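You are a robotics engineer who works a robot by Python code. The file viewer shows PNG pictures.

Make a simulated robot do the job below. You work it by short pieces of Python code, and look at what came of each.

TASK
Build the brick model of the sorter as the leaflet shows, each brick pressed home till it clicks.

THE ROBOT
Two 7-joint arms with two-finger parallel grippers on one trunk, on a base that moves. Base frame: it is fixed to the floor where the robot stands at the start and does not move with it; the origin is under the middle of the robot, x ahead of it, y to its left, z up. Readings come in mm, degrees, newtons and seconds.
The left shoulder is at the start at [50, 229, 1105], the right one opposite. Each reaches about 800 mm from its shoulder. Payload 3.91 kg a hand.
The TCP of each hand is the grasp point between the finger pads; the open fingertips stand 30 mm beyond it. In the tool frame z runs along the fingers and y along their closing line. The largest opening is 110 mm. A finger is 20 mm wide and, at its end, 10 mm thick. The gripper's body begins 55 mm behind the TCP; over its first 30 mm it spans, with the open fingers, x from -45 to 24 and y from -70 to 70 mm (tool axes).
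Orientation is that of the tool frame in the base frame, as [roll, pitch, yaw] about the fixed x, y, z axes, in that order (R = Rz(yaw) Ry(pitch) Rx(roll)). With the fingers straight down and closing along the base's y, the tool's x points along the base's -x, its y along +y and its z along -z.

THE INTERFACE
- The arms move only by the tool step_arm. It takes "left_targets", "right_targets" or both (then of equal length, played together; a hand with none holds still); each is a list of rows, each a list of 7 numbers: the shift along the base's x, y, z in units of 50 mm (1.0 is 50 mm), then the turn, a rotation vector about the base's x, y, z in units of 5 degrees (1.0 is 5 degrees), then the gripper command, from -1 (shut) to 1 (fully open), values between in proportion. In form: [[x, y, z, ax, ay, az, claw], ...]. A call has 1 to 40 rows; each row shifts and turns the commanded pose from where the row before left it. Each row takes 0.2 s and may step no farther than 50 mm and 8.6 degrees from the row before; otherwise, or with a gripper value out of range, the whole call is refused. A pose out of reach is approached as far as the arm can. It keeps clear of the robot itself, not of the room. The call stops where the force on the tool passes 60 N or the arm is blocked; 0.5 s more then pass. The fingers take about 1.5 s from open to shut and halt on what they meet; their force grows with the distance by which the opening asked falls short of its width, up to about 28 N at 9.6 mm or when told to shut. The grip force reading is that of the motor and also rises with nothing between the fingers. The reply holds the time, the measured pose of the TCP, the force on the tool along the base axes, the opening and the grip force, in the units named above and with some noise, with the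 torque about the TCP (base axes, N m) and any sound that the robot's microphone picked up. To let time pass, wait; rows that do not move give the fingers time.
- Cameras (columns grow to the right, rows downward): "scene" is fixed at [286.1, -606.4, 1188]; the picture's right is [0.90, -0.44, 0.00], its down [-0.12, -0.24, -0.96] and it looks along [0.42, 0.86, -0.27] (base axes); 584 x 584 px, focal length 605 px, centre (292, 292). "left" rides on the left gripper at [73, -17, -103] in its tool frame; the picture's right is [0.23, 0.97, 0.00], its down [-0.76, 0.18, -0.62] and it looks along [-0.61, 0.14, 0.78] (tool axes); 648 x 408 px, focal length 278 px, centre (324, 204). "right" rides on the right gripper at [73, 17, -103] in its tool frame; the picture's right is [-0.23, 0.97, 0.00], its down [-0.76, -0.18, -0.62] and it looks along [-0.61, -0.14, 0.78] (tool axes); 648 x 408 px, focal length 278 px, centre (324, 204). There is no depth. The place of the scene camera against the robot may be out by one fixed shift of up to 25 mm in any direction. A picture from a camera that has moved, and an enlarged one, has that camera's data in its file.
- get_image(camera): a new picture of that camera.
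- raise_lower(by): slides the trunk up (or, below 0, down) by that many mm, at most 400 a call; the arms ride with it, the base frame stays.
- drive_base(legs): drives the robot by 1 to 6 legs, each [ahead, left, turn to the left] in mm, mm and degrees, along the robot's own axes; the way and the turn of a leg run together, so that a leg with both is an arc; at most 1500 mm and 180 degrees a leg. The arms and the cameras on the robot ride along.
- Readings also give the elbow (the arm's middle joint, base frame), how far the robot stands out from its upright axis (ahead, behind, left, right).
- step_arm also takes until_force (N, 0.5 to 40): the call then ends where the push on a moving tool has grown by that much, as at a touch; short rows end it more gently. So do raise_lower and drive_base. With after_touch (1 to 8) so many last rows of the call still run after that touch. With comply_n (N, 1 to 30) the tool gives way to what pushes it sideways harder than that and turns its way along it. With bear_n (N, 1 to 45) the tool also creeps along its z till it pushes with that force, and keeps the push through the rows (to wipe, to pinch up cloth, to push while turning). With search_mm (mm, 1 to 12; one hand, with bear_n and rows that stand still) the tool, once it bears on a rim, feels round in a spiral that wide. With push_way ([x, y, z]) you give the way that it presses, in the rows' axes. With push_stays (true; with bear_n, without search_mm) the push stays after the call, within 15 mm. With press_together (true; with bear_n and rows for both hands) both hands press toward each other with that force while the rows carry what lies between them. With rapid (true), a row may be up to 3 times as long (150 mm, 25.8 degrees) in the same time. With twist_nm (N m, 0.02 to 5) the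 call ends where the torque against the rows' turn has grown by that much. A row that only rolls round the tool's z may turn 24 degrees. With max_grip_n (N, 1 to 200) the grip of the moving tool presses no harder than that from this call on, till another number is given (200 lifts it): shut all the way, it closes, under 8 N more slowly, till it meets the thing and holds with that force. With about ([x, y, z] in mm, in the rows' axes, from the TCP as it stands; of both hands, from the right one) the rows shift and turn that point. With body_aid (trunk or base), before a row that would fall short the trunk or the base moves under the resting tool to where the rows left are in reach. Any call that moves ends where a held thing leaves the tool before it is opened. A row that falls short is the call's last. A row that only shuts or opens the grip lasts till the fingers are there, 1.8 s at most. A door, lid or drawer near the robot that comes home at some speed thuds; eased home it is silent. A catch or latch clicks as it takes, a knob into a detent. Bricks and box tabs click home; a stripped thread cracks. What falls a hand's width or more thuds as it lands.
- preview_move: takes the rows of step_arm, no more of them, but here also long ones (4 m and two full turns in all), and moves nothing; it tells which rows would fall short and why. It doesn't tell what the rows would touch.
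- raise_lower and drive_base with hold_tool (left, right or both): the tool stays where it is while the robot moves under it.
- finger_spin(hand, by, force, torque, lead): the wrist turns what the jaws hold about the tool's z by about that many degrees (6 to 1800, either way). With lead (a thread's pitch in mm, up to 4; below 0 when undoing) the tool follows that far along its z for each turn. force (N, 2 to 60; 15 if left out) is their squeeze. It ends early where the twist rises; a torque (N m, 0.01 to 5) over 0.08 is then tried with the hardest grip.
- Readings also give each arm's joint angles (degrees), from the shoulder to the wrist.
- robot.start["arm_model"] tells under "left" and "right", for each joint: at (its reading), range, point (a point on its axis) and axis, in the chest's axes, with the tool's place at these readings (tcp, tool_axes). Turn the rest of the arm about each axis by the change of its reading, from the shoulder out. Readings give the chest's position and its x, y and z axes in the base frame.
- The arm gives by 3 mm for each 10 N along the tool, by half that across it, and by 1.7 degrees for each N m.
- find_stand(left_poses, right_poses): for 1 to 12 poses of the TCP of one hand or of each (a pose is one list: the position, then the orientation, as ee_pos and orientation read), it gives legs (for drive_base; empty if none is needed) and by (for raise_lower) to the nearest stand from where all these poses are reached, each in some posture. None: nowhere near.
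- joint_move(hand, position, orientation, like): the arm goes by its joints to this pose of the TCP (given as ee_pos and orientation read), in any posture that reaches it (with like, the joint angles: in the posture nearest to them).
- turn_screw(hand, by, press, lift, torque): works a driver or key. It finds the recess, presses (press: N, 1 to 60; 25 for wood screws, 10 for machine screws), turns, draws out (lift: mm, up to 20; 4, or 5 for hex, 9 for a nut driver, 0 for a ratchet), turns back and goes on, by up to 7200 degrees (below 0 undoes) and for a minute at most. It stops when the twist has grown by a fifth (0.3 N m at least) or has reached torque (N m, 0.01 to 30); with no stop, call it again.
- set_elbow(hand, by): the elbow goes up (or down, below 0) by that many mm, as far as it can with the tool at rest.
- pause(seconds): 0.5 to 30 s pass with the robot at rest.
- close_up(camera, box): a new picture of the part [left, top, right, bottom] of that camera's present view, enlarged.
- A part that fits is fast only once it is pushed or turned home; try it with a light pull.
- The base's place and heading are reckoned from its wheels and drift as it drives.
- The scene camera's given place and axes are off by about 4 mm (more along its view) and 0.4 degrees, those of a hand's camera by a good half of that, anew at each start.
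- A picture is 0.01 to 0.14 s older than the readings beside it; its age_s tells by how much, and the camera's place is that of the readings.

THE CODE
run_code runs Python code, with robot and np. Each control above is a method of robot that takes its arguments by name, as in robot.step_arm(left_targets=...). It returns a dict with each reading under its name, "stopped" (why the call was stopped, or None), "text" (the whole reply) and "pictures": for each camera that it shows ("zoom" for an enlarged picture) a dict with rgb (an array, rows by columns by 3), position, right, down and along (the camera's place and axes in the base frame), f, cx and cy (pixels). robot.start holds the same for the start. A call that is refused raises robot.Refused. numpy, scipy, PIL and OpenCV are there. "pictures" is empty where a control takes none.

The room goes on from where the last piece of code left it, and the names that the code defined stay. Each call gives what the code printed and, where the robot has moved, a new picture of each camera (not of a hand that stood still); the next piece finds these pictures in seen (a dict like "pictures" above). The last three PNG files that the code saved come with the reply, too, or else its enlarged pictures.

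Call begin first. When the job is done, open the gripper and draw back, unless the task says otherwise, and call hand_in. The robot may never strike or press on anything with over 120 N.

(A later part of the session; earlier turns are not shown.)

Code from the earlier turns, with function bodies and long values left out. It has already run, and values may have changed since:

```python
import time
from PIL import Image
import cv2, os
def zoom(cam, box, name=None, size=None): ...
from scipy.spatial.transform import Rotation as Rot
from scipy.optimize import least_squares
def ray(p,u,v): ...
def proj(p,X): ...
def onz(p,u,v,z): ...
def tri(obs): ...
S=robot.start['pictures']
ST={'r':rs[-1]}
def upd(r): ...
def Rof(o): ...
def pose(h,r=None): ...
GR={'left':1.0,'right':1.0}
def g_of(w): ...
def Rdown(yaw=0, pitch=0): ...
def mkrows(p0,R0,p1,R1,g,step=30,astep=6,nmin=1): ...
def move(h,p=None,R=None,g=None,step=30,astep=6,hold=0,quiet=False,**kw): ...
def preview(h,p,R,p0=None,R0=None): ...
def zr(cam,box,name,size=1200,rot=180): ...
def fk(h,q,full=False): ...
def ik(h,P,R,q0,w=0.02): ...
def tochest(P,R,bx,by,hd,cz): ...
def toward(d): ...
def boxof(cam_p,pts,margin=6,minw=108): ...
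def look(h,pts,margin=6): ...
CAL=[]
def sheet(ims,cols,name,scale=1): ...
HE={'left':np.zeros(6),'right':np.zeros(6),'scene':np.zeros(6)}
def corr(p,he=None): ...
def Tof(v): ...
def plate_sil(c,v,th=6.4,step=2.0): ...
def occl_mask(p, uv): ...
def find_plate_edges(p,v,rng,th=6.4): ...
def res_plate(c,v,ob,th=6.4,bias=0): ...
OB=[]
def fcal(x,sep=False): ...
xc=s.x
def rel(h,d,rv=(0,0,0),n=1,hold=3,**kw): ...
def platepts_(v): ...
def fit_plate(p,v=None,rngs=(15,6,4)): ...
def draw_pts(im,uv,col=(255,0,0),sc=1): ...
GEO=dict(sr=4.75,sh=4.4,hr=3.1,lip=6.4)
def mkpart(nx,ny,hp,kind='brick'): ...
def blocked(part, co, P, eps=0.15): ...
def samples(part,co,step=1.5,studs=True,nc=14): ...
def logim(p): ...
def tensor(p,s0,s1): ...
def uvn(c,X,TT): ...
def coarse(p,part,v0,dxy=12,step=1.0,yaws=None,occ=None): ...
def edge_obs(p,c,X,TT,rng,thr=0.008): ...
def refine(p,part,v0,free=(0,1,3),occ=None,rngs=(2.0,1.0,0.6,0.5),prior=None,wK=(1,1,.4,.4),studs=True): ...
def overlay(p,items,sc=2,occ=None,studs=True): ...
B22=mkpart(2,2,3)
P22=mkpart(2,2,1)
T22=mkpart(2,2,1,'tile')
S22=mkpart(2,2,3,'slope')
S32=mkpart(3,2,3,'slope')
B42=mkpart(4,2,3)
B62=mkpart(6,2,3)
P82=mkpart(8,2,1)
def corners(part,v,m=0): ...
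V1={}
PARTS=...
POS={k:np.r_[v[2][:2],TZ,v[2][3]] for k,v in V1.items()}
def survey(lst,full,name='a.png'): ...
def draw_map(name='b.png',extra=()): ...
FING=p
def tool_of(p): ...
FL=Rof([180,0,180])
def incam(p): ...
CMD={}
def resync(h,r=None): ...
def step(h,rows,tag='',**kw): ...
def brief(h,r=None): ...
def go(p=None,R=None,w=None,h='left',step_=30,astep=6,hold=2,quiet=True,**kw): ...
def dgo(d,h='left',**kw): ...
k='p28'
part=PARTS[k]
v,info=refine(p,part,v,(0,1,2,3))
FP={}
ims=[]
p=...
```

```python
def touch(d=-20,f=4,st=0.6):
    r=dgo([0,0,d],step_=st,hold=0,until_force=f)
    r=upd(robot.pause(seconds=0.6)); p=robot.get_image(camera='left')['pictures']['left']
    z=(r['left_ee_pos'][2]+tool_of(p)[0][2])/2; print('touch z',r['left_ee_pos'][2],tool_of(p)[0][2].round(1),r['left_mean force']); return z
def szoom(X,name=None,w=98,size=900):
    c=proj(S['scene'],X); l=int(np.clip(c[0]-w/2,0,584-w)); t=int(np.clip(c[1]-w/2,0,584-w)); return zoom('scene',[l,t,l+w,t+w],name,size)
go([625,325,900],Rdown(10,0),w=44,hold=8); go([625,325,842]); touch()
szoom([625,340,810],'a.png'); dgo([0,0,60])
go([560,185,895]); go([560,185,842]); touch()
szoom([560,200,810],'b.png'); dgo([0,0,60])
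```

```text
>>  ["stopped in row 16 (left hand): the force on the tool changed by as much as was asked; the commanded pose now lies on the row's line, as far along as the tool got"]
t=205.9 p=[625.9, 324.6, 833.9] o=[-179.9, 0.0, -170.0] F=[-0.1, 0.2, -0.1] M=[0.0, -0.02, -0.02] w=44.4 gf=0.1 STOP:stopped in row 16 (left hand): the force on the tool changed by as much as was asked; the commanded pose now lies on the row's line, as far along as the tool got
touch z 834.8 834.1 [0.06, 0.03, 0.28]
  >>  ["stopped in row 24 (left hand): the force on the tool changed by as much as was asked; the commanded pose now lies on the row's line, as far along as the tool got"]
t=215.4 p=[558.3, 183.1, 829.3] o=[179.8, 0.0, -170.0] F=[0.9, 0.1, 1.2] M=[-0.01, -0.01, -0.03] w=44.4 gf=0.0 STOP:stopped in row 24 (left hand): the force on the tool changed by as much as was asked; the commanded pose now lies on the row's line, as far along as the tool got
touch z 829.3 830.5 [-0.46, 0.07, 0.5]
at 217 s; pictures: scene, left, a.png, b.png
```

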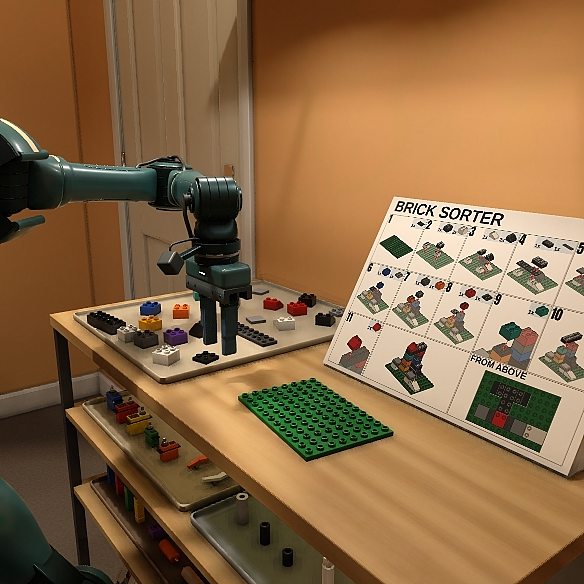

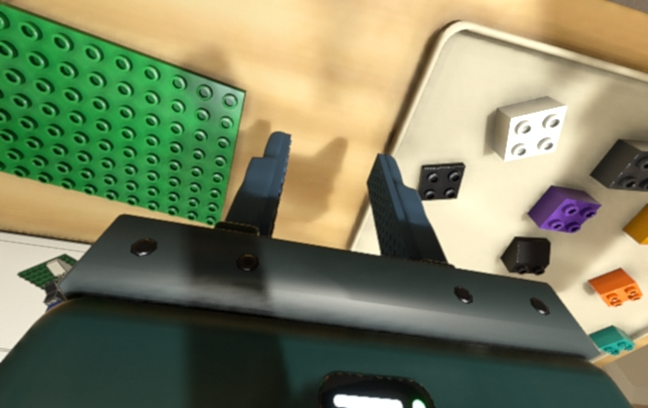

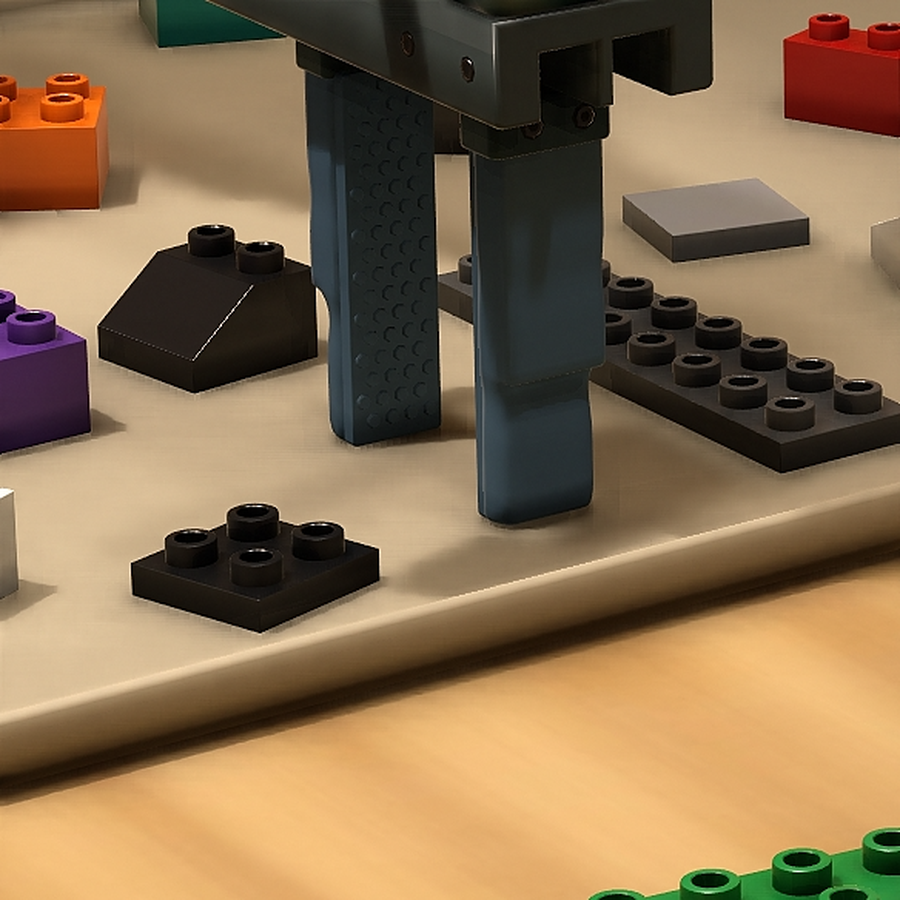

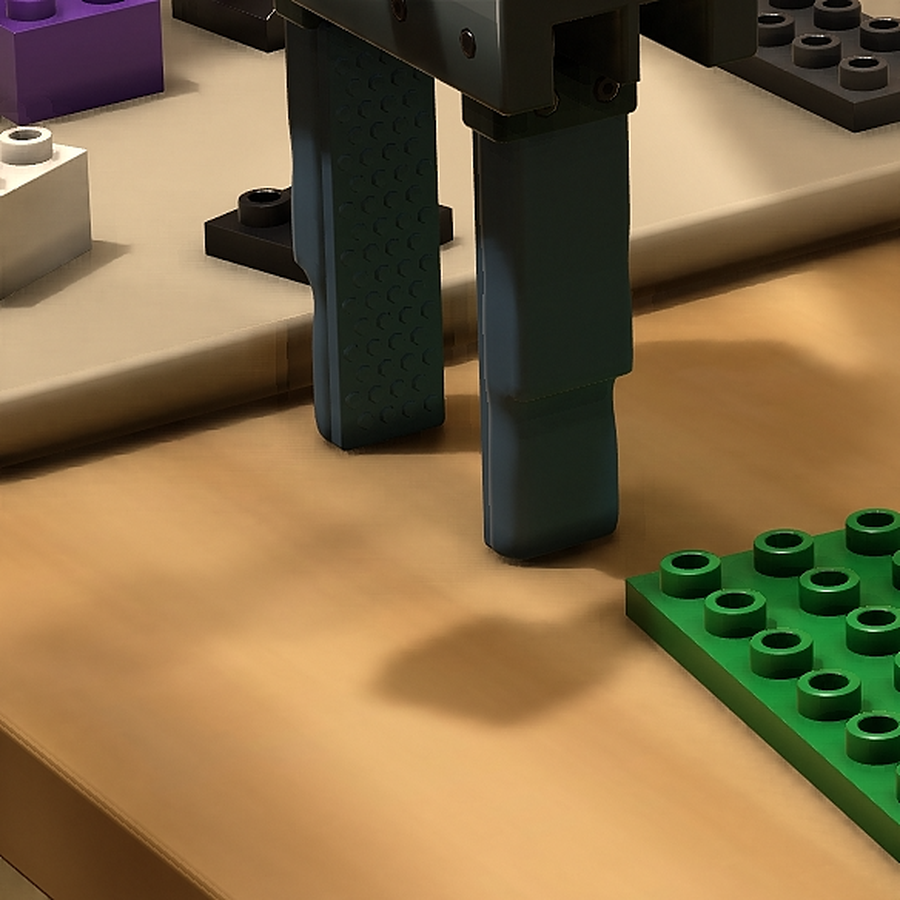

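```python
BASE=mkpart(8,12,1)
import scipy.sparse as sp
def collect(p,part,v,occ,rg=0.6,studs=True):
    c=corr(p); R,t=Tof(v); pxmm=c['f']/((t-c['position'])@c['along'])
    P,T,K=samples(part,R.T@(c['position']-t),2.0,studs,nc=8); X=P@R.T+t; m=~occ(X); P,T,K,X=P[m],T[m],K[m],X[m]
    ok,uv,nv,g=edge_obs(p,c,X,T@R.T,max(2,rg*pxmm)); return P[ok],uv[ok],nv[ok],K[ok]
COB=[]
t0=time.time()
for p,ob in zip(CAL,OB):
    c=corr(p); occ=lambda X:occl_mask(p,proj(c,X))
    s=least_squares(lambda v:res_plate(c,v,ob,6.4,0),xc[6:10],loss='cauchy',f_scale=0.5)
    v=np.r_[s.x,0,0]; v[2]-=6.4
    v,info=refine(p,BASE,v,(0,1,2,3,4,5),occ=occ,rngs=(1.5,1.0,0.8),studs=False)
    COB.append(collect(p,BASE,v,occ,0.9,False)); print(v,info)
print(time.time()-t0)
Image.fromarray(overlay(p,[(BASE,v)],2,occ)).save('a.png')
```

```text
[575.976 105.917 795.801   2.404  -0.116   0.588] {'n': 491, 'frac': 1.0, 'med': 0.027}
[575.353 106.935 797.058   2.618  -0.064   0.622] {'n': 406, 'frac': 0.91, 'med': 0.03}
[575.717 105.863 796.588   2.505   0.284   0.772] {'n': 447, 'frac': 0.93, 'med': 0.04}
[575.53  107.519 797.239   2.389   0.418   0.399] {'n': 400, 'frac': 0.82, 'med': 0.062}
[575.295 107.283 797.413   2.605  -0.265   0.658] {'n': 351, 'frac': 1.0, 'med': 0.036}
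[575.689 107.084 796.104   2.569  -0.094   0.623] {'n': 456, 'frac': 1.0, 'med': 0.131}
[575.066 105.642 797.131   2.425  -0.511   0.266] {'n': 313, 'frac': 0.84, 'med': 0.036}
[575.787 106.568 797.45    2.48   -0.619  -0.118] {'n': 311, 'frac': 0.78, 'med': 0.061}
[576.444 107.082 796.222   2.476  -0.701  -0.255] {'n': 275, 'frac': 0.7, 'med': 0.038}
[574.422 106.42  796.288   2.476  -0.226  -0.268] {'n': 376, 'frac': 0.89, 'med': 0.051}
[576.017 106.737 796.479   2.48   -0.062  -0.645] {'n': 438, 'frac': 0.86, 'med': 0.072}
[575.928 106.247 796.053   2.485   0.341   0.268] {'n': 478, 'frac': 0.94, 'med': 0.124}
[574.682 107.625 794.199   2.864  -0.471   0.747] {'n': 365, 'frac': 0.8, 'med': 0.165}
[575.708 105.666 797.474   2.422   0.334  -0.649] {'n': 425, 'frac': 0.83, 'med': 0.086}
[574.307 107.401 793.92    2.463   0.209   0.82 ] {'n': 490, 'frac': 0.98, 'med': 0.099}
[574.938 108.454 795.6     2.38   -0.373  -0.132] {'n': 553, 'frac': 0.89, 'med': 0.054}
[575.602 107.46  797.076   2.515  -0.734  -0.254] {'n': 231, 'frac': 0.54, 'med': 0.034}
[574.414 108.726 796.502   2.473  -1.019   0.092] {'n': 436, 'frac': 0.92, 'med': 0.089}
[576.982 107.039 795.377   2.484  -0.114  -0.658] {'n': 481, 'frac': 0.95, 'med': 0.087}
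[576.01  106.657 797.329   2.394  -0.126   0.606] {'n': 405, 'frac': 0.8, 'med': 0.037}
[576.314 106.093 794.934   2.343  -0.507  -0.274] {'n': 426, 'frac': 0.98, 'med': 0.085}
[574.947 108.022 796.682   2.41   -0.058   0.646] {'n': 490, 'frac': 1.0, 'med': 0.03}
[574.874 107.371 797.148   2.476  -0.114   0.717] {'n': 414, 'frac': 0.92, 'med': 0.032}
[575.108 106.257 796.602   2.558  -0.193   0.543] {'n': 368, 'frac': 0.86, 'med': 0.032}
2.98708438873291
at 217 s; pictures: a.png
```

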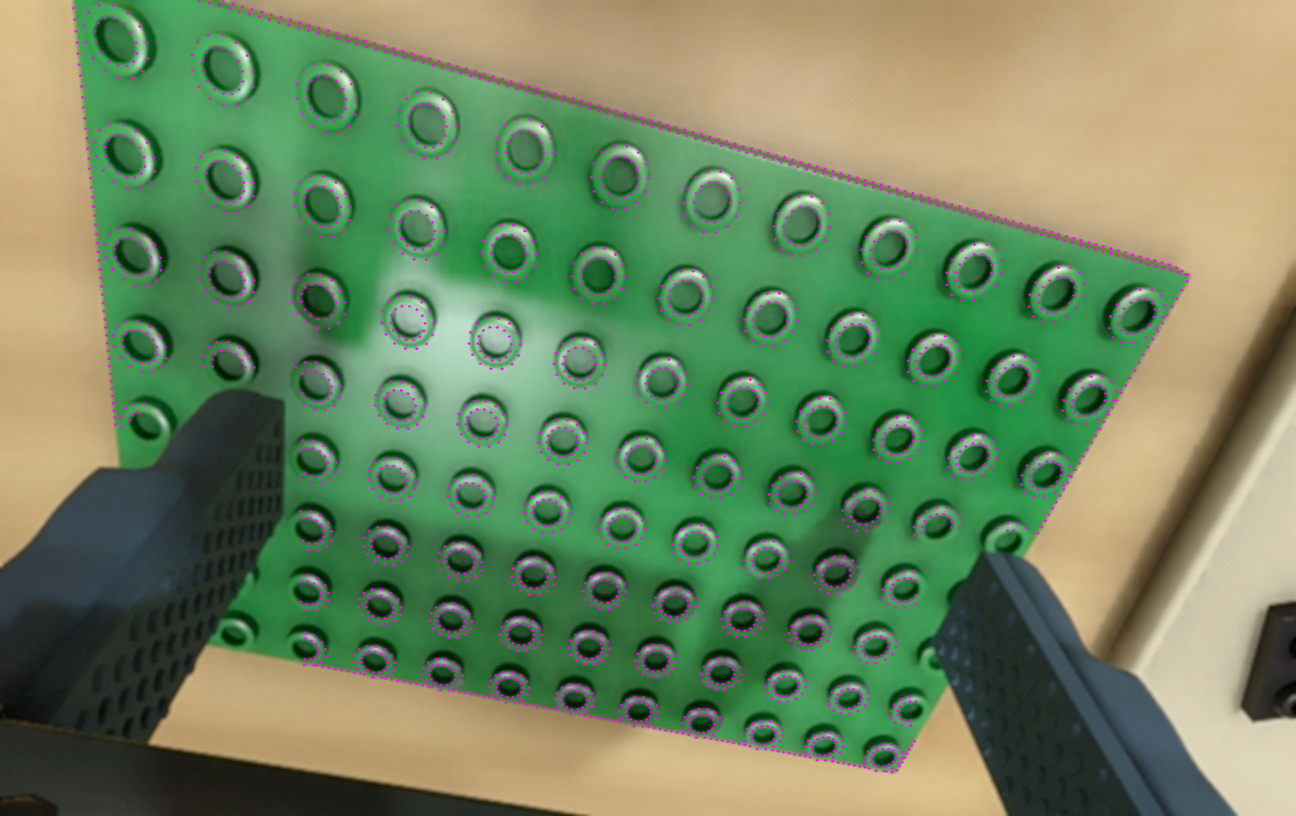

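```python
def jointcal(x0,fixed=()):
    nv=len(CAL); ng=len(x0)
    free=[i for i in range(ng) if i not in fixed]
    def unpack(x):
        g=np.array(x0,float); g[free]=x[:len(free)]; return g,x[len(free):].reshape(nv,6)
    def f(x,sep=False):
        g,e=unpack(x); out=[]; R,t=Tof(g[6:12])
        for p,(P,uv,n,K),ee in zip(CAL,COB,e):
            c=corr(p,g[:6]+ee); Q=P*[g[12],g[12],g[16]/6.4]; X=Q@R.T+t-c['position']; z=X@c['along']; a=np.c_[X@c['right']/z,X@c['down']/z]
            a=a*g[13]*(1+g[14]*(a*a).sum(1))[:,None]; r=((a*c['f']+[c['cx'],c['cy']]-uv)*n).sum(1)
            out.append(np.r_[np.sign(r)*np.sqrt(np.log1p((r/0.3)**2))*0.5,ee/[.55,.55,.55,.07,.07,.07]])
        return out if sep else np.concatenate(out)
    x=np.r_[np.array(x0)[free],np.zeros(nv*6)]
    lens=[len(o) for o in f(x,True)]; Sp=sp.lil_matrix((sum(lens),len(x))); Sp[:,:len(free)]=1; o=0
    for i,l in enumerate(lens): Sp[o:o+l,len(free)+6*i:len(free)+6*i+6]=1; o+=l
    # Gauss-Newton with a sparse numeric Jacobian
    from scipy.optimize._numdiff import approx_derivative, group_columns
    Sp=Sp.tocsr(); grp=group_columns(Sp); lam=1e-4; r=f(x)
    for it in range(60):
        J=approx_derivative(f,x,sparsity=(Sp,grp),method='2-point',abs_step=1e-6); A=(J.T@J).toarray(); b=J.T@r
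        while True:
            dx=-np.linalg.solve(A+lam*np.diag(np.diag(A))*1e-3,b); r2=f(x+dx)
            if r2@r2<r@r or lam>1e6: break
            lam*=10
        imp=r@r-r2@r2; x=x+dx; r=r2; lam=max(lam/10,1e-6)
        if imp<0.02: break
    g,e=unpack(x); sd=np.zeros(ng); sd[free]=np.sqrt(np.diag(np.linalg.inv(A))[:len(free)])
    return g,e,sd,r@r
HE_old=HE['left'].copy()
g0=np.r_[HE['left'],575.5,106.9,796.5,2.45,0,0,1,1,0,0,6.4]
t0=time.time()
g,e,sd,cost=jointcal(g0,fixed=(12,13,14,15,16)); print(g,sd,cost,e.std(0),time.time()-t0)
for it in range(2):
    COB=[]
    for p,ee in zip(CAL,e):
        HE['left']=g[:6]+ee; c=corr(p); occ=lambda X:occl_mask(p,proj(c,X))
        v,info=refine(p,BASE,g[6:12],(0,1,2,3),occ=occ,rngs=(1.0,0.7),studs=False)
        COB.append(collect(p,BASE,v,occ,0.7,False))
    g,e,sd,cost=jointcal(g,fixed=(12,13,14,15,16)); print(g,sd,cost,e.std(0),time.time()-t0)
HE['left']=g[:6].copy()
g2,e2,sd,cost=jointcal(g,fixed=(15,)); print(g2,sd,cost,e2.std(0),time.time()-t0)
```

```text
[ -2.976  -1.115   0.059  -0.059  -0.368  -0.064 575.382 106.871 798.664   2.675   0.033   0.006   1.      1.      0.      0.      6.4  ] [0.338 0.826 1.039 0.028 0.107 0.134 0.137 0.139 1.317 0.168 0.026 0.03  0.    0.    0.    0.    0.   ] 1013.4876126334693 [0.518 0.65  0.675 0.047 0.047 0.051] 9.59309196472168
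[ -2.931  -1.293   0.085  -0.095  -0.359  -0.116 575.405 106.884 798.689   2.726   0.035  -0.011   1.      1.      0.      0.      6.4  ] [0.336 0.824 1.039 0.024 0.106 0.132 0.137 0.139 1.317 0.167 0.025 0.024 0.    0.    0.    0.    0.   ] 872.0195649692844 [0.538 0.663 0.689 0.042 0.047 0.054] 16.55081272125244
[ -2.932  -1.296   0.087  -0.096  -0.359  -0.116 575.405 106.884 798.687   2.726   0.036  -0.011   1.      1.      0.      0.      6.4  ] [0.336 0.824 1.039 0.024 0.106 0.132 0.137 0.139 1.317 0.167 0.025 0.024 0.    0.    0.    0.    0.   ] 868.1509316193902 [0.538 0.664 0.689 0.042 0.047 0.054] 24.550706148147583
[ -2.903  -1.572   0.542  -0.077  -0.373  -0.097 575.388 106.891 798.633   2.7     0.024  -0.018   0.998   1.002   0.      0.      6.071] [0.335 0.839 1.228 0.024 0.106 0.131 0.137 0.139 1.316 0.166 0.025 0.024 0.003 0.001 0.001 0.    0.058] 850.3650262280713 [0.541 0.656 0.687 0.041 0.045 0.055] 29.10017967224121
at 217 s; pictures: none, as the robot has not moved
```

```python
g[8]=800;g[10]=g[11]=0
g,e,sd,cost=jointcal(g,fixed=(8,10,11,12,13,14,15,16)); print(g,sd,cost)
HE['left']=g[:6].copy()
q=corr(incam(FING)); print('camera in hand frame',q['position'])
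for k,(p,part,v) in V1.items():
    v=v.copy(); v[2]=803; v,_=coarse(p,part,v,6,0.7); v,info=refine(p,part,v,(0,1,2,3)); print(k,v,info)
for (w,sg),uv in {(110,-1):(324,121),(44,-1):(320,123),(110,1):(326,127),(44,1):(330,125)}.items():
    p,wr=FP[(w,sg)]; print(w,sg,onz(corr(incam(p)),*uv,-30))
```

```text
[ -2.908  -0.445  -0.936  -0.082  -0.359  -0.133 575.384 106.866 800.      2.739   0.      0.      1.      1.      0.      0.      6.4  ] [0.334 0.141 0.118 0.021 0.106 0.131 0.131 0.135 0.    0.166 0.    0.    0.    0.    0.    0.    0.   ] 870.8732311127286
camera in hand frame [-73.47  -20.147 103.527]
yel [527.828 484.922 800.985  20.954] {'n': 265, 'frac': 0.99, 'med': 0.049}
blue [553.77  586.641 801.262  48.73 ] {'n': 262, 'frac': 0.99, 'med': 0.07}
org [605.227 538.507 802.023  68.472] {'n': 262, 'frac': 0.98, 'med': 0.069}
bs1 [604.059 410.845 800.534 199.201] {'n': 220, 'frac': 1.0, 'med': 0.049}
ws [762.927 384.129 803.739  79.145] {'n': 226, 'frac': 0.89, 'med': 0.091}
t1 [729.774 440.195 801.787  87.279] {'n': 129, 'frac': 1.0, 'med': 0.03}
110 -1 [ -9.99  -56.354 -30.   ]
44 -1 [ -9.99  -23.077 -30.   ]
110 1 [-10.     56.001 -30.   ]
44 1 [ -9.969  22.696 -30.   ]
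at 217 s; pictures: none, as the robot has not moved
```

```python
import inspect
GEO['gap']=0.2
def mkpart(nx,ny,hp,kind='brick'):
    a=nx*8-GEO['gap'];b=ny*8-GEO['gap'];H=hp*6.4
    if kind=='slope':
        prof=[(-a,0),(a,0),(a,GEO['lip']),(-nx*8+16,H),(-a,H)]
        studs=[(-nx*8+8,(j-(ny-1)/2)*16) for j in range(ny)]
    else:
        prof=[(-a,0),(a,0),(a,H),(-a,H)]
        studs=[] if kind=='tile' else [((i-(nx-1)/2)*16,(j-(ny-1)/2)*16) for i in range(nx) for j in range(ny)]
    n=len(prof); planes=[]; edges=[]
    for k in range(n):
        p,q=np.array(prof[k]),np.array(prof[(k+1)%n]); d=(q-p)/np.linalg.norm(q-p); nn=np.array([d[1],0,-d[0]])
        planes.append((nn,nn@[p[0],0,p[1]]))
    planes+=[(np.array([0,1.,0]),b),(np.array([0,-1.,0]),b)]
    for k in range(n):
        p,q=prof[k],prof[(k+1)%n]
        edges.append(([p[0],b,p[1]],[q[0],b,q[1]],k,n)); edges.append(([p[0],-b,p[1]],[q[0],-b,q[1]],k,n+1))
        edges.append(([p[0],-b,p[1]],[p[0],b,p[1]],k,(k-1)%n))
    return dict(nx=nx,ny=ny,H=H,a=a,b=b,kind=kind,studs=np.array(studs).reshape(-1,2),N=np.array([p[0] for p in planes]),D=np.array([p[1] for p in planes]),edges=edges)
def rebuild():
    global B22,P22,T22,S22,S32,B42,B62,P82,BASE,PARTS
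    B22=mkpart(2,2,3);P22=mkpart(2,2,1);T22=mkpart(2,2,1,'tile');S22=mkpart(2,2,3,'slope');S32=mkpart(3,2,3,'slope');B42=mkpart(4,2,3);B62=mkpart(6,2,3);P82=mkpart(8,2,1);BASE=mkpart(8,12,1)
    PARTS=dict(b26=B62,w1=B22,dg=B22,w2=B22,yel=B22,blue=B22,pur=B22,org=B22,teal=B22,bs1=S22,bp=P22,b24=B42,p28=P82,t1=T22,t2=T22,rs=S22,red=B22,blk=B22,ws=S32,bs2=S22,gp=P22)
rebuild()
g[12]=0.9987
g,e,sd,cost=jointcal(g,fixed=(8,10,11,12,13,14,15,16)); print(g,cost); HE['left']=g[:6].copy()
TZ=804.0
for k,(p,_,v) in V1.items():
    part=PARTS[k]; v=v.copy(); v[2]=803; v,_=coarse(p,part,v,6,0.7); v,info=refine(p,part,v,(0,1,2,3),studs=False); print(k,v,info)
    if len(part['studs']):
        c=corr(p); R,t=Tof(v); P,T,K=samples(part,R.T@(c['position']-t),nc=24); m=K>=2; P,T,K=P[m],T[m],K[m]
        ok,uv,nv,gg=edge_obs(p,c,P@R.T+t,T@R.T,4); P,T,K,uv,nv=P[ok],T[ok],K[ok],uv[ok],nv[ok]; rad=np.c_[T[:,1],-T[:,0],0*K]
        s=least_squares(lambda x:((proj(c,(P+rad*np.where(K==2,x[0],x[1])[:,None]+[0,0,x[2]])@R.T+t)-uv)*nv).sum(1),[0,0,0],loss='cauchy',f_scale=0.5); print('   stud corr',s.x)
for k in POS: POS[k][2]=TZ
```

```text
[ -2.915  -0.533  -0.618  -0.083  -0.359  -0.134 575.381 106.869 800.      2.74    0.      0.      0.999   1.      0.      0.      6.4  ] 871.1713131834247
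yel [527.729 484.395 802.451  20.95 ] {'n': 153, 'frac': 0.98, 'med': 0.033}
   stud corr [-0.162 -0.112 -0.402]
blue [553.543 585.578 802.629  48.722] {'n': 151, 'frac': 1.0, 'med': 0.034}
   stud corr [-0.089 -0.163 -0.298]
org [604.672 537.683 803.453  68.474] {'n': 152, 'frac': 1.0, 'med': 0.036}
   stud corr [-0.134 -0.163 -0.377]
bs1 [603.538 410.776 801.916 199.21 ] {'n': 164, 'frac': 1.0, 'med': 0.042}
   stud corr [-0.052  0.019 -0.31 ]
ws [761.84  384.212 804.77   79.239] {'n': 176, 'frac': 0.89, 'med': 0.075}
   stud corr [-0.11  -0.201 -0.499]
t1 [728.396 439.929 803.356  87.286] {'n': 129, 'frac': 1.0, 'med': 0.03}
at 217 s; pictures: none, as the robot has not moved
```

```python
GEO.update(sr=4.65,hr=3.0,sh=4.05); rebuild()
def boxpart(lo,hi):
    return dict(N=np.r_[np.eye(3),-np.eye(3)],D=np.r_[hi,-np.array(lo)].astype(float),studs=np.zeros((0,2)),H=0)
def handframe(p):
    t,R=tool_of(p); return (R*FL.inv()).as_matrix(),t
def gripboxes(w):
    h=w/2
    return [boxpart([-11,h-0.3,-31],[11,h+11.5,2]),boxpart([-11,-h-11.5,-31],[11,-h+0.3,2]),boxpart([-12,h-0.3,-2],[12,h+17,56]),boxpart([-12,-h-17,-2],[12,-h+0.3,56]),boxpart([-26,-85,53],[47,85,95])]
def occluder(p,items=(),w=None):
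    # items: (part,R,t) in the world of the picture
    c=corr(p); obs=list(items)
    if p.get('hand')=='left':
        R,t=handframe(p); w=p['read']['left_gripper_width'] if w is None else w
        obs+=[(b,R,t) for b in gripboxes(w)]
    def occ(X):
        m=np.zeros(len(X),bool)
        for part,R,t in obs: m|=blocked(part,R.T@(c['position']-t),(X-t)@R,eps=-0.3)
        return m
    return occ
def yaw_of(R): 
    M=(R*FL.inv()).as_matrix(); return np.degrees(np.arctan2(-M[0,1],M[1,1]))
def wrap(a,m=360): return (a+m/2)%m-m/2
def setori(R,tol=0.17,n=4):
    for i in range(n):
        e=np.degrees((R*pose('left')[1].inv()).magnitude())
        if e<tol: break
        go(None,R,hold=2)
    return np.degrees((R*pose('left')[1].inv()).magnitude())
def turn_to(P,yaw,pitch=0,**kw):
    # goes the way that keeps the yaw inside -30..300
    p0,R0=CMD['left']; y0=(yaw_of(R0)+45)%360-45; n=int(np.ceil(abs(yaw-y0)/120)) or 1
    for k in range(1,n+1):
        r=go(p0+(np.array(P)-p0)*k/n,Rdown(y0+(yaw-y0)*k/n,pitch if k==n else 0),hold=2 if k==n else 0,**kw)
    return r
def tcp_for(v,yaw,pitch,tipz,off=0):
    R,t=Tof(v); tip=t+R@[off,0,0]+[0,0,tipz]; return tip-Rdown(yaw,pitch).apply([0,0,30])
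def see(k,dxy=4,dyaw=3,free=(0,1,3)):
    part=PARTS[k]; v=POS[k].copy(); p=look('left',corners(part,v,5),0); occ=occluder(p)
    v,s=coarse(p,part,v,dxy,0.5,v[3]+np.arange(-dyaw,dyaw+.1,1.0),occ); v,info=refine(p,part,v,free,occ,rngs=(1.2,0.7,0.5))
    return p,v,dict(info,score=round(float(s),2)),occ
def hover_pick(k,yaw,pitch=0,w=42,off=0,via=930,clear=10):
    part=PARTS[k]; hz=part['H']+4.5+clear+10*np.sin(np.radians(pitch))
    P=tcp_for(POS[k],yaw,pitch,hz,off); p0=CMD['left'][0]; GR['left']=g_of(w)
    if np.linalg.norm((P-p0)[:2])>15:
        if p0[2]<via-5: go([p0[0],p0[1],via],hold=0)
        turn_to([P[0],P[1],via],yaw,pitch)
    go(P,Rdown(yaw,pitch),hold=3)
    for it in range(3):
        p,v,info,occ=see(k); tp,Rt=tool_of(p)
        dy=wrap(v[3]-yaw_of(Rt),90); yw=yaw_of(Rt)+dy
        d=tcp_for(v,yw,pitch,hz,off)-tp
        print(k,'seen',v.round(2),info,'d',d.round(2),'dyaw',round(dy,2))
        if info['score']<0.25 or info['frac']<0.6: 
            Image.fromarray(overlay(p,[(part,v)],2,occ)).save('a.png'); raise RuntimeError('poor fit')
        POS[k]=v
        if np.linalg.norm(d[:2])<0.9 and abs(dy)<0.5: break
        go(CMD['left'][0]+d*[0.8,0.8,0.5],Rdown(yw,pitch),hold=3)
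    ST['pick']=dict(k=k,hz=hz,d=d,yaw=yw,pitch=pitch,off=off)
    Image.fromarray(overlay(p,[(part,v)],2,occ)).save('a.png'); print(brief('left'),ST['r']['left_joint angles'])
hover_pick('w2',37.7)
```

```text
w2 seen [508.03 304.94 804.    37.86] {'n': 268, 'frac': 1.0, 'med': 0.078, 'score': 0.61} d [ 1.34  0.33 -1.12] dyaw 0.42
w2 seen [509.12 305.44 804.    37.72] {'n': 268, 'frac': 1.0, 'med': 0.047, 'score': 0.62} d [ 0.77  0.55 -0.8 ] dyaw -0.17
w2 seen [509.82 307.06 804.    37.8 ] {'n': 264, 'frac': 0.99, 'med': 0.098, 'score': 0.58} d [ 0.23  0.8  -1.39] dyaw -0.18
t=222.5 p=[509.5, 304.4, 867.8] o=[-179.8, 0.0, -142.2] F=[-0.27, -0.07, -0.32] M=[0.01, 0.02, 0.03] w=41.5 gf=0.1 [72.1, 85.6, -83.0, 142.1, -99.6, 84.2, -49.3]
at 223 s; pictures: scene, left, a.png
```

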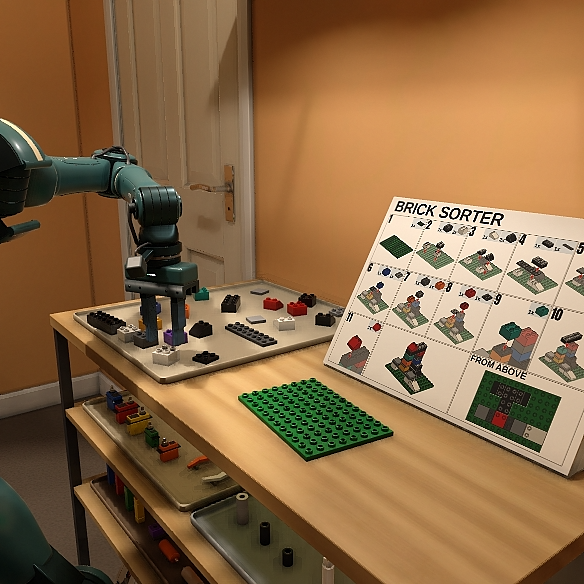

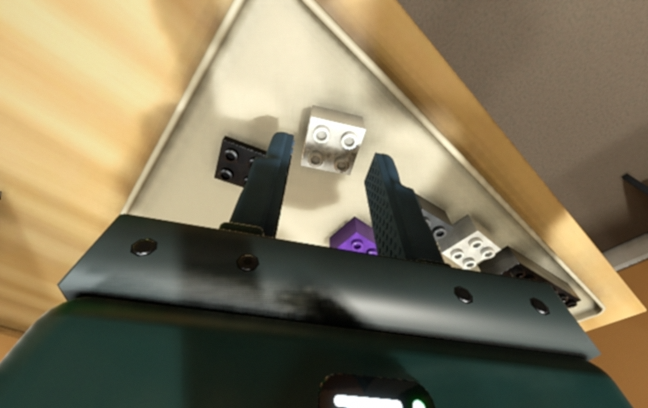

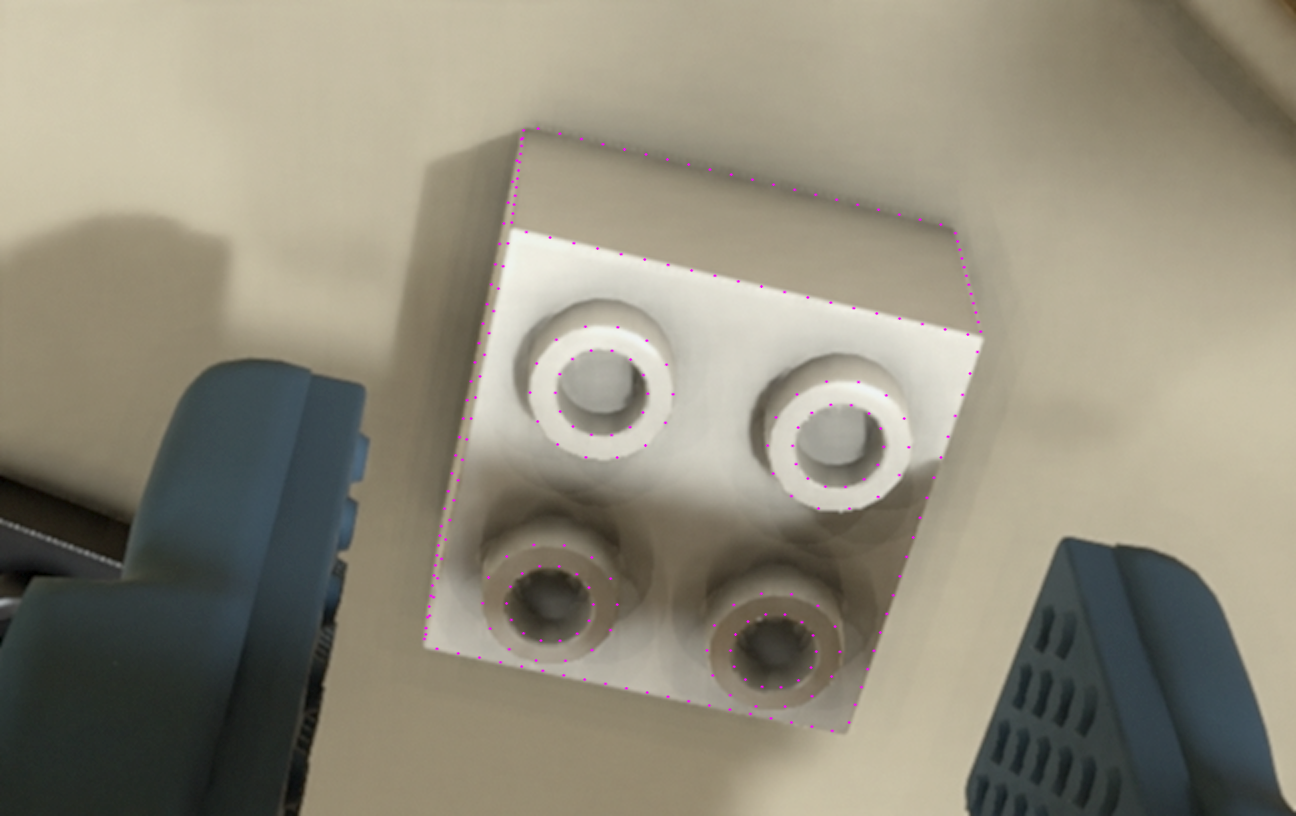

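```python
HELD={}
def inhand(k,v0,name='a.png',free=(0,1,2,3,4,5),dxy=3):
    part=PARTS[k]
    r=robot.get_image(camera='left'); full=dict(r['pictures']['left'],hand='left')
    z=zoom('left',boxof(corr(incam(full)),corners(part,v0,3),2)); z['hand']='left'; z['full']=full; z['read']=ST['r']
    p=incam(z); occ=occluder(p); v=np.array(v0,float)
    if dxy: v,s=coarse(p,part,v,dxy,0.4,None,occ)
    pr=np.array([0,0,0.5,0,0.5,0.3])
    v,info=refine(p,part,v,free,occ,rngs=(1.5,1.0,0.6,0.4),prior=pr)
    if name: Image.fromarray(overlay(p,[(part,v)],2,occ)).save(name)
    return v,info
def grasp(gh=7.5,lift=40,grip=200):
    s=ST['pick']; k=s['k']; pitch=s['pitch']
    tgt=CMD['left'][0]+s['d']*[0.6,0.6,0]; tgt[2]=tcp_for(POS[k],s['yaw'],pitch,gh,s['off'])[2]
    r=go(tgt,Rdown(s['yaw'],pitch),step_=4,hold=2,until_force=5)
    if r['stopped']: raise RuntimeError('touch on the way down')
    return close_lift(lift,grip)
def close_lift(lift=40,grip=200):
    s=ST['pick']; k=s['k']
    GR['left']=-1; r=step('left',[[0]*6+[-1]]*4,max_grip_n=grip); print('closed',brief('left'))
    tp,Rt=pose('left'); RH=(Rt*FL.inv())
    t=RH.inv().apply(POS[k][:3]-tp); t[1]=0; ry=np.degrees((RH.inv()*Rot.from_euler('z',s['yaw'],degrees=True)).as_rotvec())[1]
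    v0=np.r_[t,round(wrap(POS[k][3]-s['yaw'])/90)*90,0,ry]
    if not 27<r['left_gripper_width']<33: raise RuntimeError('odd width')
    dgo([0,0,6],step_=3,hold=0); dgo([0,0,lift-6],step_=15,hold=3); print('lifted',brief('left'))
    v,info=inhand(k,v0); print('in hand',v0.round(2),'->',v.round(2),info); HELD.update(k=k,v=v)
grasp()
```

```text
closed t=225.7 p=[508.9, 306.7, 842.0] o=[-179.8, 0.0, -141.9] F=[0.0, 0.04, 0.04] M=[0.02, -0.02, 0.0] w=30.6 gf=27.7
lifted t=228.0 p=[509.6, 306.9, 881.3] o=[-179.8, 0.0, -141.9] F=[0.07, 0.1, 0.3] M=[0.01, 0.01, 0.02] w=30.6 gf=27.8
in hand [  0.95   0.   -38.     0.     0.     0.  ] -> [ -0.54  -0.39 -37.96  -0.23  -0.12  -0.4 ] {'n': 200, 'frac': 0.98, 'med': 0.077}
at 228 s; pictures: scene, left, a.png
```

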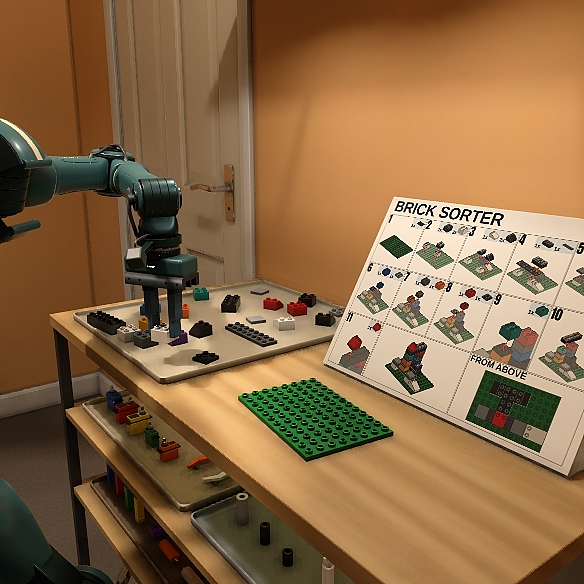

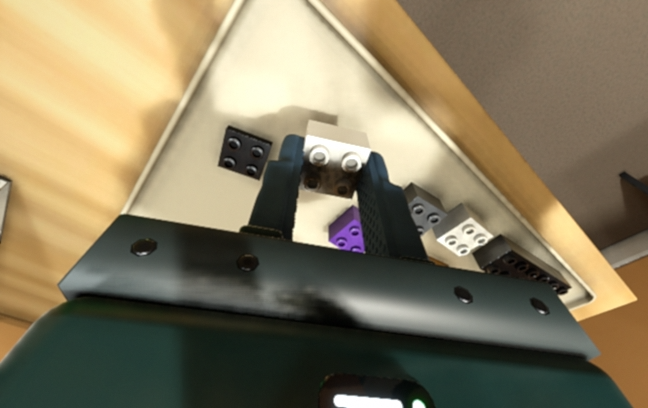

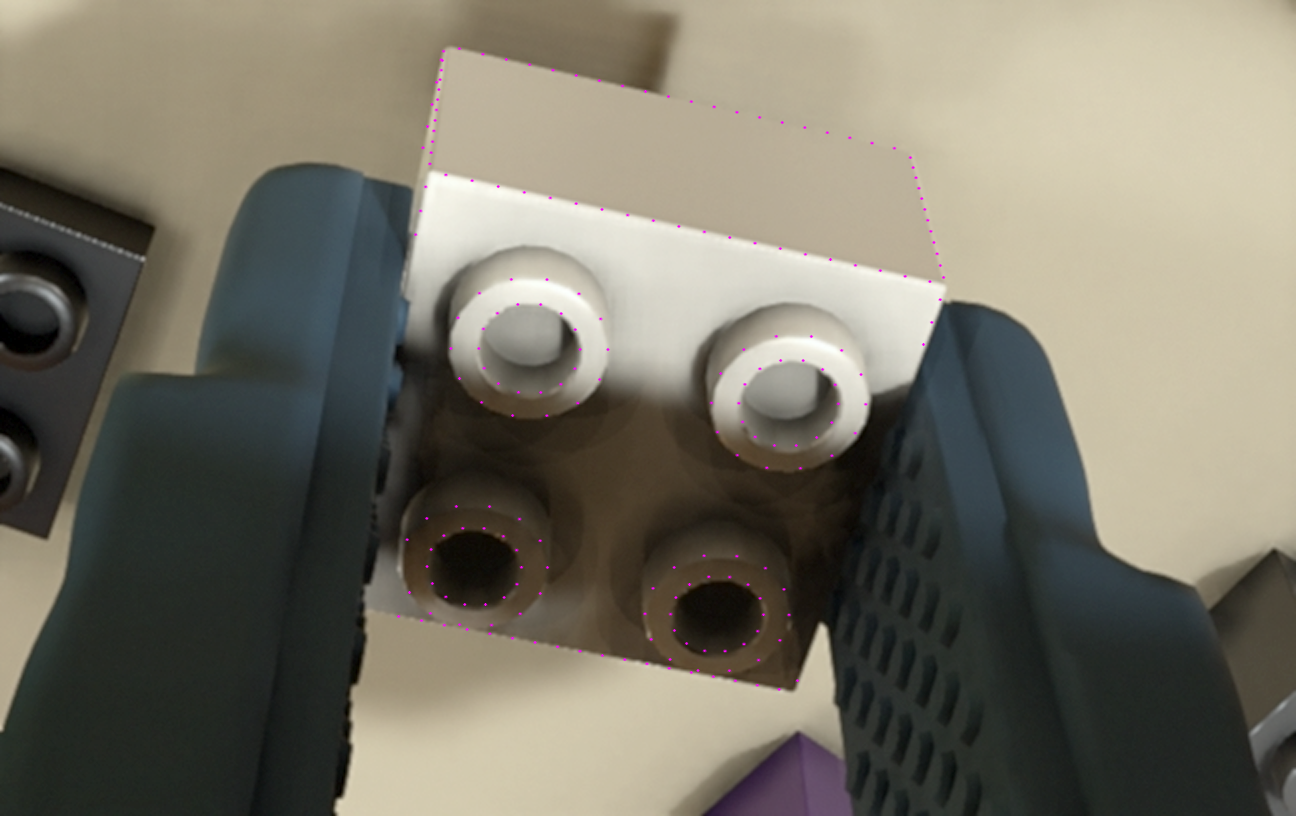

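```python
TGT=dict(w2=(-32,-32,6.4,0),w1=(-32,64,6.4,0),blk=(32,16,6.4,0),ws=(-32,-72,6.4,-90),bs2=(32,48,6.4,90),bs1=(32,-16,6.4,-90),b24=(32,16,25.6,90),p28=(-32,16,25.6,90),
 yel=(-32,16,32,0),t1=(-32,64,32,0),t2=(-32,-32,32,0),blue=(32,16,44.8,0),gp=(-32,16,51.2,0),dg=(32,16,64,0),org=(-32,16,57.6,0),red=(32,16,83.2,0),bp=(-32,16,76.8,0),teal=(-32,16,83.2,0),b26=(0,16,102.4,0),rs=(-32,16,121.6,180))
BUILT=[]
PV=np.array([631.3,33.0,800.,2.5])
def model_items(names=None):
    return [(BASE,np.eye(3),np.zeros(3))]+[(PARTS[k],*Tof(TGT[k])) for k in (BUILT if names is None else names)]
def model_samples(p,v,extra=(),step=2.0,nc=10,names=None):
    c=corr(p); R,t=Tof(v); items=model_items(names); co=R.T@(c['position']-t); P=[];T=[];K=[];I=[]
    for i,(part,Ri,ti) in enumerate(items):
        a,b,k=samples(part,Ri.T@(co-ti),step,True,nc); P.append(a@Ri.T+ti);T.append(b@Ri.T);K.append(k);I.append(np.full(len(k),i))
    P,T,K,I=map(np.concatenate,(P,T,K,I))
    X=P@R.T+t; uv=proj(c,X); H,W=p['rgb'].shape[:2]; m=(uv[:,0]>0)&(uv[:,0]<W)&(uv[:,1]>0)&(uv[:,1]<H)&((X-c['position'])@c['along']>10)
    P,T,K,I=P[m],T[m],K[m],I[m]; m=np.ones(len(P),bool)
    for i,(part,Ri,ti) in enumerate(items):
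        s=(I!=i)&m; m[np.where(s)[0][blocked(part,Ri.T@(co-ti),(P[s]-ti)@Ri,eps=0.1)]]=False
    P,T,K,I=P[m],T[m],K[m],I[m]; m=~occluder(p,extra)(P@R.T+t)
    return P[m],T[m],K[m],I[m]
def held_item(p):
    if not HELD: return []
    RH,tH=handframe(p); R,t=Tof(HELD['v']); return [(PARTS[HELD['k']],RH@R,RH@t+tH)]
def model_coarse(p,v,dxy=5,step=0.5,yaws=(0,)):
    c=corr(p); J=tensor(p,1.0,1.0); H,W=J.shape[:2]; P,T,K,I=model_samples(p,v,held_item(p),3.0,8)
    w=np.where(K<2,3.0,1.0); g=np.arange(-dxy,dxy+.01,step); D=np.array([[a,b,0] for a in g for b in g]); best=[]
    for dy in yaws:
        u=np.array(v,float); u[3]+=dy; R,t=Tof(u); X=P@R.T+t; _,n=uvn(c,X,T@R.T); uv=proj(c,X[None]+D[:,None])
        j=J[np.clip(uv[...,1].astype(int),0,H-1),np.clip(uv[...,0].astype(int),0,W-1)]
        e=j[...,0]*n[:,0]**2+2*j[...,1]*n[:,0]*n[:,1]+j[...,2]*n[:,1]**2; sc=((2*e-(j[...,0]+j[...,2])*0.9)*w).sum(1)/w.sum()
        k=sc.argmax(); u[:3]+=D[k]; best.append((sc[k],u))
    best.sort(key=lambda b:-b[0]); return best[0][1],float(best[0][0])
def model_refine(ps,v0,free=(0,1,2,3),rngs=(1.3,0.8,0.6),names=None):
    v=np.array(v0,float); free=list(free)
    for rg in rngs:
        obs=[]; tot=0
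        for p in ps:
            c=corr(p); R,t=Tof(v); P,T,K,I=model_samples(p,v,held_item(p),names=names)
            if len(P)<5: continue
            X=P@R.T+t; pxmm=c['f']/((X-c['position'])@c['along'])
            ok,uv,nv,g=edge_obs(p,c,X,T@R.T,max(2,rg*np.median(pxmm))); tot+=len(P)
            w=np.array([1,1,.35,.35])[K]*np.minimum(1,g/0.04)**.5
            obs.append((c,P[ok],uv[ok],nv[ok],w[ok],pxmm[ok],K[ok]))
        def f(x,raw=False):
            u=v.copy(); u[free]=x; R,t=Tof(u)
            return np.concatenate([((proj(c,P@R.T+t)-uv)*nv).sum(1)/px*(1 if raw else w) for c,P,uv,nv,w,px,K in obs])
        s=least_squares(f,v[free],loss='cauchy',f_scale=rg/5); v[free]=s.x
    r=f(s.x,True); K=np.concatenate([o[6] for o in obs])
    return v,dict(n=len(r),frac=round(len(r)/tot,2),ne=int((K<2).sum()),mede=round(float(np.median(abs(r[K<2]))),3),med=round(float(np.median(abs(r))),3))
def model_overlay(p,v,sc=2,names=None):
    c=corr(p); im=cv2.resize(p['rgb'],None,fx=sc,fy=sc,interpolation=cv2.INTER_CUBIC) if sc!=1 else p['rgb'].copy(); im=(255*(im/255.)**0.75).astype(np.uint8)
    R,t=Tof(v); P,T,K,I=model_samples(p,v,held_item(p),names=names); draw_pts(im,proj(c,P@R.T+t),(255,0,255),sc)
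    for part,Rh,th in held_item(p):
        P,T,K=samples(part,Rh.T@(c['position']-th)); X=P@Rh.T+th; draw_pts(im,proj(c,X[~occluder(p)(X)]),(0,255,255),sc)
    return im
def zoomL(full,box):
    z=zoom('left',box); z['full']=full; z['hand']='left'; z['read']=ST['r']; return z
def see_model(k=None,dxy=3,yaws=(0,)):
    full=dict(robot.get_image(camera='left')['pictures']['left'],hand='left',read=ST['r']); c=corr(full)
    P,_,_,_=model_samples(full,PV,held_item(full),6,4); R,t=Tof(PV)
    ps=[zoomL(full,boxof(c,P@R.T+t,8))]
    if k:
        Rk,tk=Tof(TGT[k]); pts=(np.array([[a*(min(PARTS[k]['a'],32)+14),b*30,z] for a in(-1,1) for b in(-1,1) for z in(-8,4)])@Rk.T+tk)@R.T+t
        ps.append(zoomL(full,boxof(c,pts,0)))
    v,s=model_coarse(ps[0],PV,dxy,0.5,yaws); v,info=model_refine(ps,v); info['score']=round(s,2)
    return ps,v,info
def target_world(k,v):
    R,t=Tof(v); Rk,tk=Tof(TGT[k]); return R@Rk,R@tk+t
def hand_for(k,v,yaw,gap):
    # hand pose that holds the brick 'gap' above its seat; yaw ~ wanted hand yaw
    Rt,tt=target_world(k,v); Rb,tb=Tof(HELD['v']); best=None
    sym=[0] if PARTS[k]['kind']=='slope' else ([0,90,180,270] if PARTS[k]['nx']==2 else [0,180])
    for s in sym:
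        RH=Rt@Rot.from_euler('z',s,degrees=True).as_matrix()@Rb.T; R=Rot.from_matrix(RH)*FL; e=abs(wrap(yaw_of(R)-yaw))
        if best is None or e<best[0]: best=(e,R,tt+[0,0,gap]-RH@tb)
    assert best[0]<20, best[0]
    return best[2],best[1]
def aim(k,yaw,gap=12,n=3,dxy=3,yaws=(0,),name='a.png'):
    global PV
    for it in range(n):
        ps,v,info=see_model(k,dxy,yaws)
        if info['score']<0.15 or info['mede']>0.25:
            sheet([model_overlay(p,v,1) for p in ps],2,'a.png',1.4); raise RuntimeError(f'poor plate fit {v} {info}')
        P,R=hand_for(k,v,yaw,gap); tp,Rt=tool_of(ps[0]); d=P-tp; dr=np.degrees((R*pose('left')[1].inv()).as_rotvec())
        ST['aims'].append(CMD['left'][0]+d-[0,0,gap]); ST['aimR']=R
        print('plate',v.round(2),info,'d',d.round(2),'dr',dr.round(2))
        PV=np.r_[(PV[:2]+v[:2])/2 if np.linalg.norm(PV[:2]-v[:2])<2 else v[:2],800,v[3]]
        if it<n-1: 
            go(CMD['left'][0]+d,R,hold=3); dxy=2; yaws=(0,)
    if name: sheet([model_overlay(p,v,1) for p in ps],2,name,1.4)
    ST['last']=(ps,v,d,dr); return d,dr
def carry(k,yaw,gap=25,via=None):
    P,R=hand_for(k,PV,yaw,gap); top=800+max([TGT[b][2]+PARTS[b]['H'] for b in BUILT]+[6.4])
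    via=via or max(915,top+38+25,P[2]); p0=CMD['left'][0]
    go([p0[0],p0[1],max(via,p0[2])],hold=0); turn_to([P[0],P[1],via],yaw); go(P,R,hold=3); print('carried',brief('left'),ST['r']['left_joint angles']); ST['aims']=[]
HELD['v'][4:]=0
carry('w2',2.5)
d,dr=aim('w2',2.5,gap=12,n=3,dxy=6,yaws=(-1,-.5,0,.5,1))
```

```text
carried t=232.9 p=[601.4, -0.7, 867.9] o=[-179.6, -0.1, -177.6] F=[-0.14, 0.19, -0.54] M=[-0.01, 0.0, -0.04] w=30.6 gf=27.9 [82.0, 24.4, -86.3, 79.7, -97.2, 88.7, -86.7]
plate [631.29  32.92 801.04   2.55] {'n': 1706, 'frac': 0.97, 'ne': 363, 'mede': 0.061, 'med': 0.093, 'score': 0.64} d [ -1.67   0.01 -11.68] dr [ 0.4  -0.08  0.39]
plate [629.72  31.88 800.16   2.45] {'n': 1545, 'frac': 0.98, 'ne': 344, 'mede': 0.067, 'med': 0.092, 'score': 0.7} d [-0.39 -0.22 -1.59] dr [-0.21  0.19 -0.22]
plate [630.38  32.49 800.37   2.51] {'n': 1541, 'frac': 0.98, 'ne': 348, 'mede': 0.067, 'med': 0.095, 'score': 0.69} d [0.15 0.35 0.77] dr [ 0.4   0.02 -0.16]
at 235 s; pictures: scene, left, a.png
```

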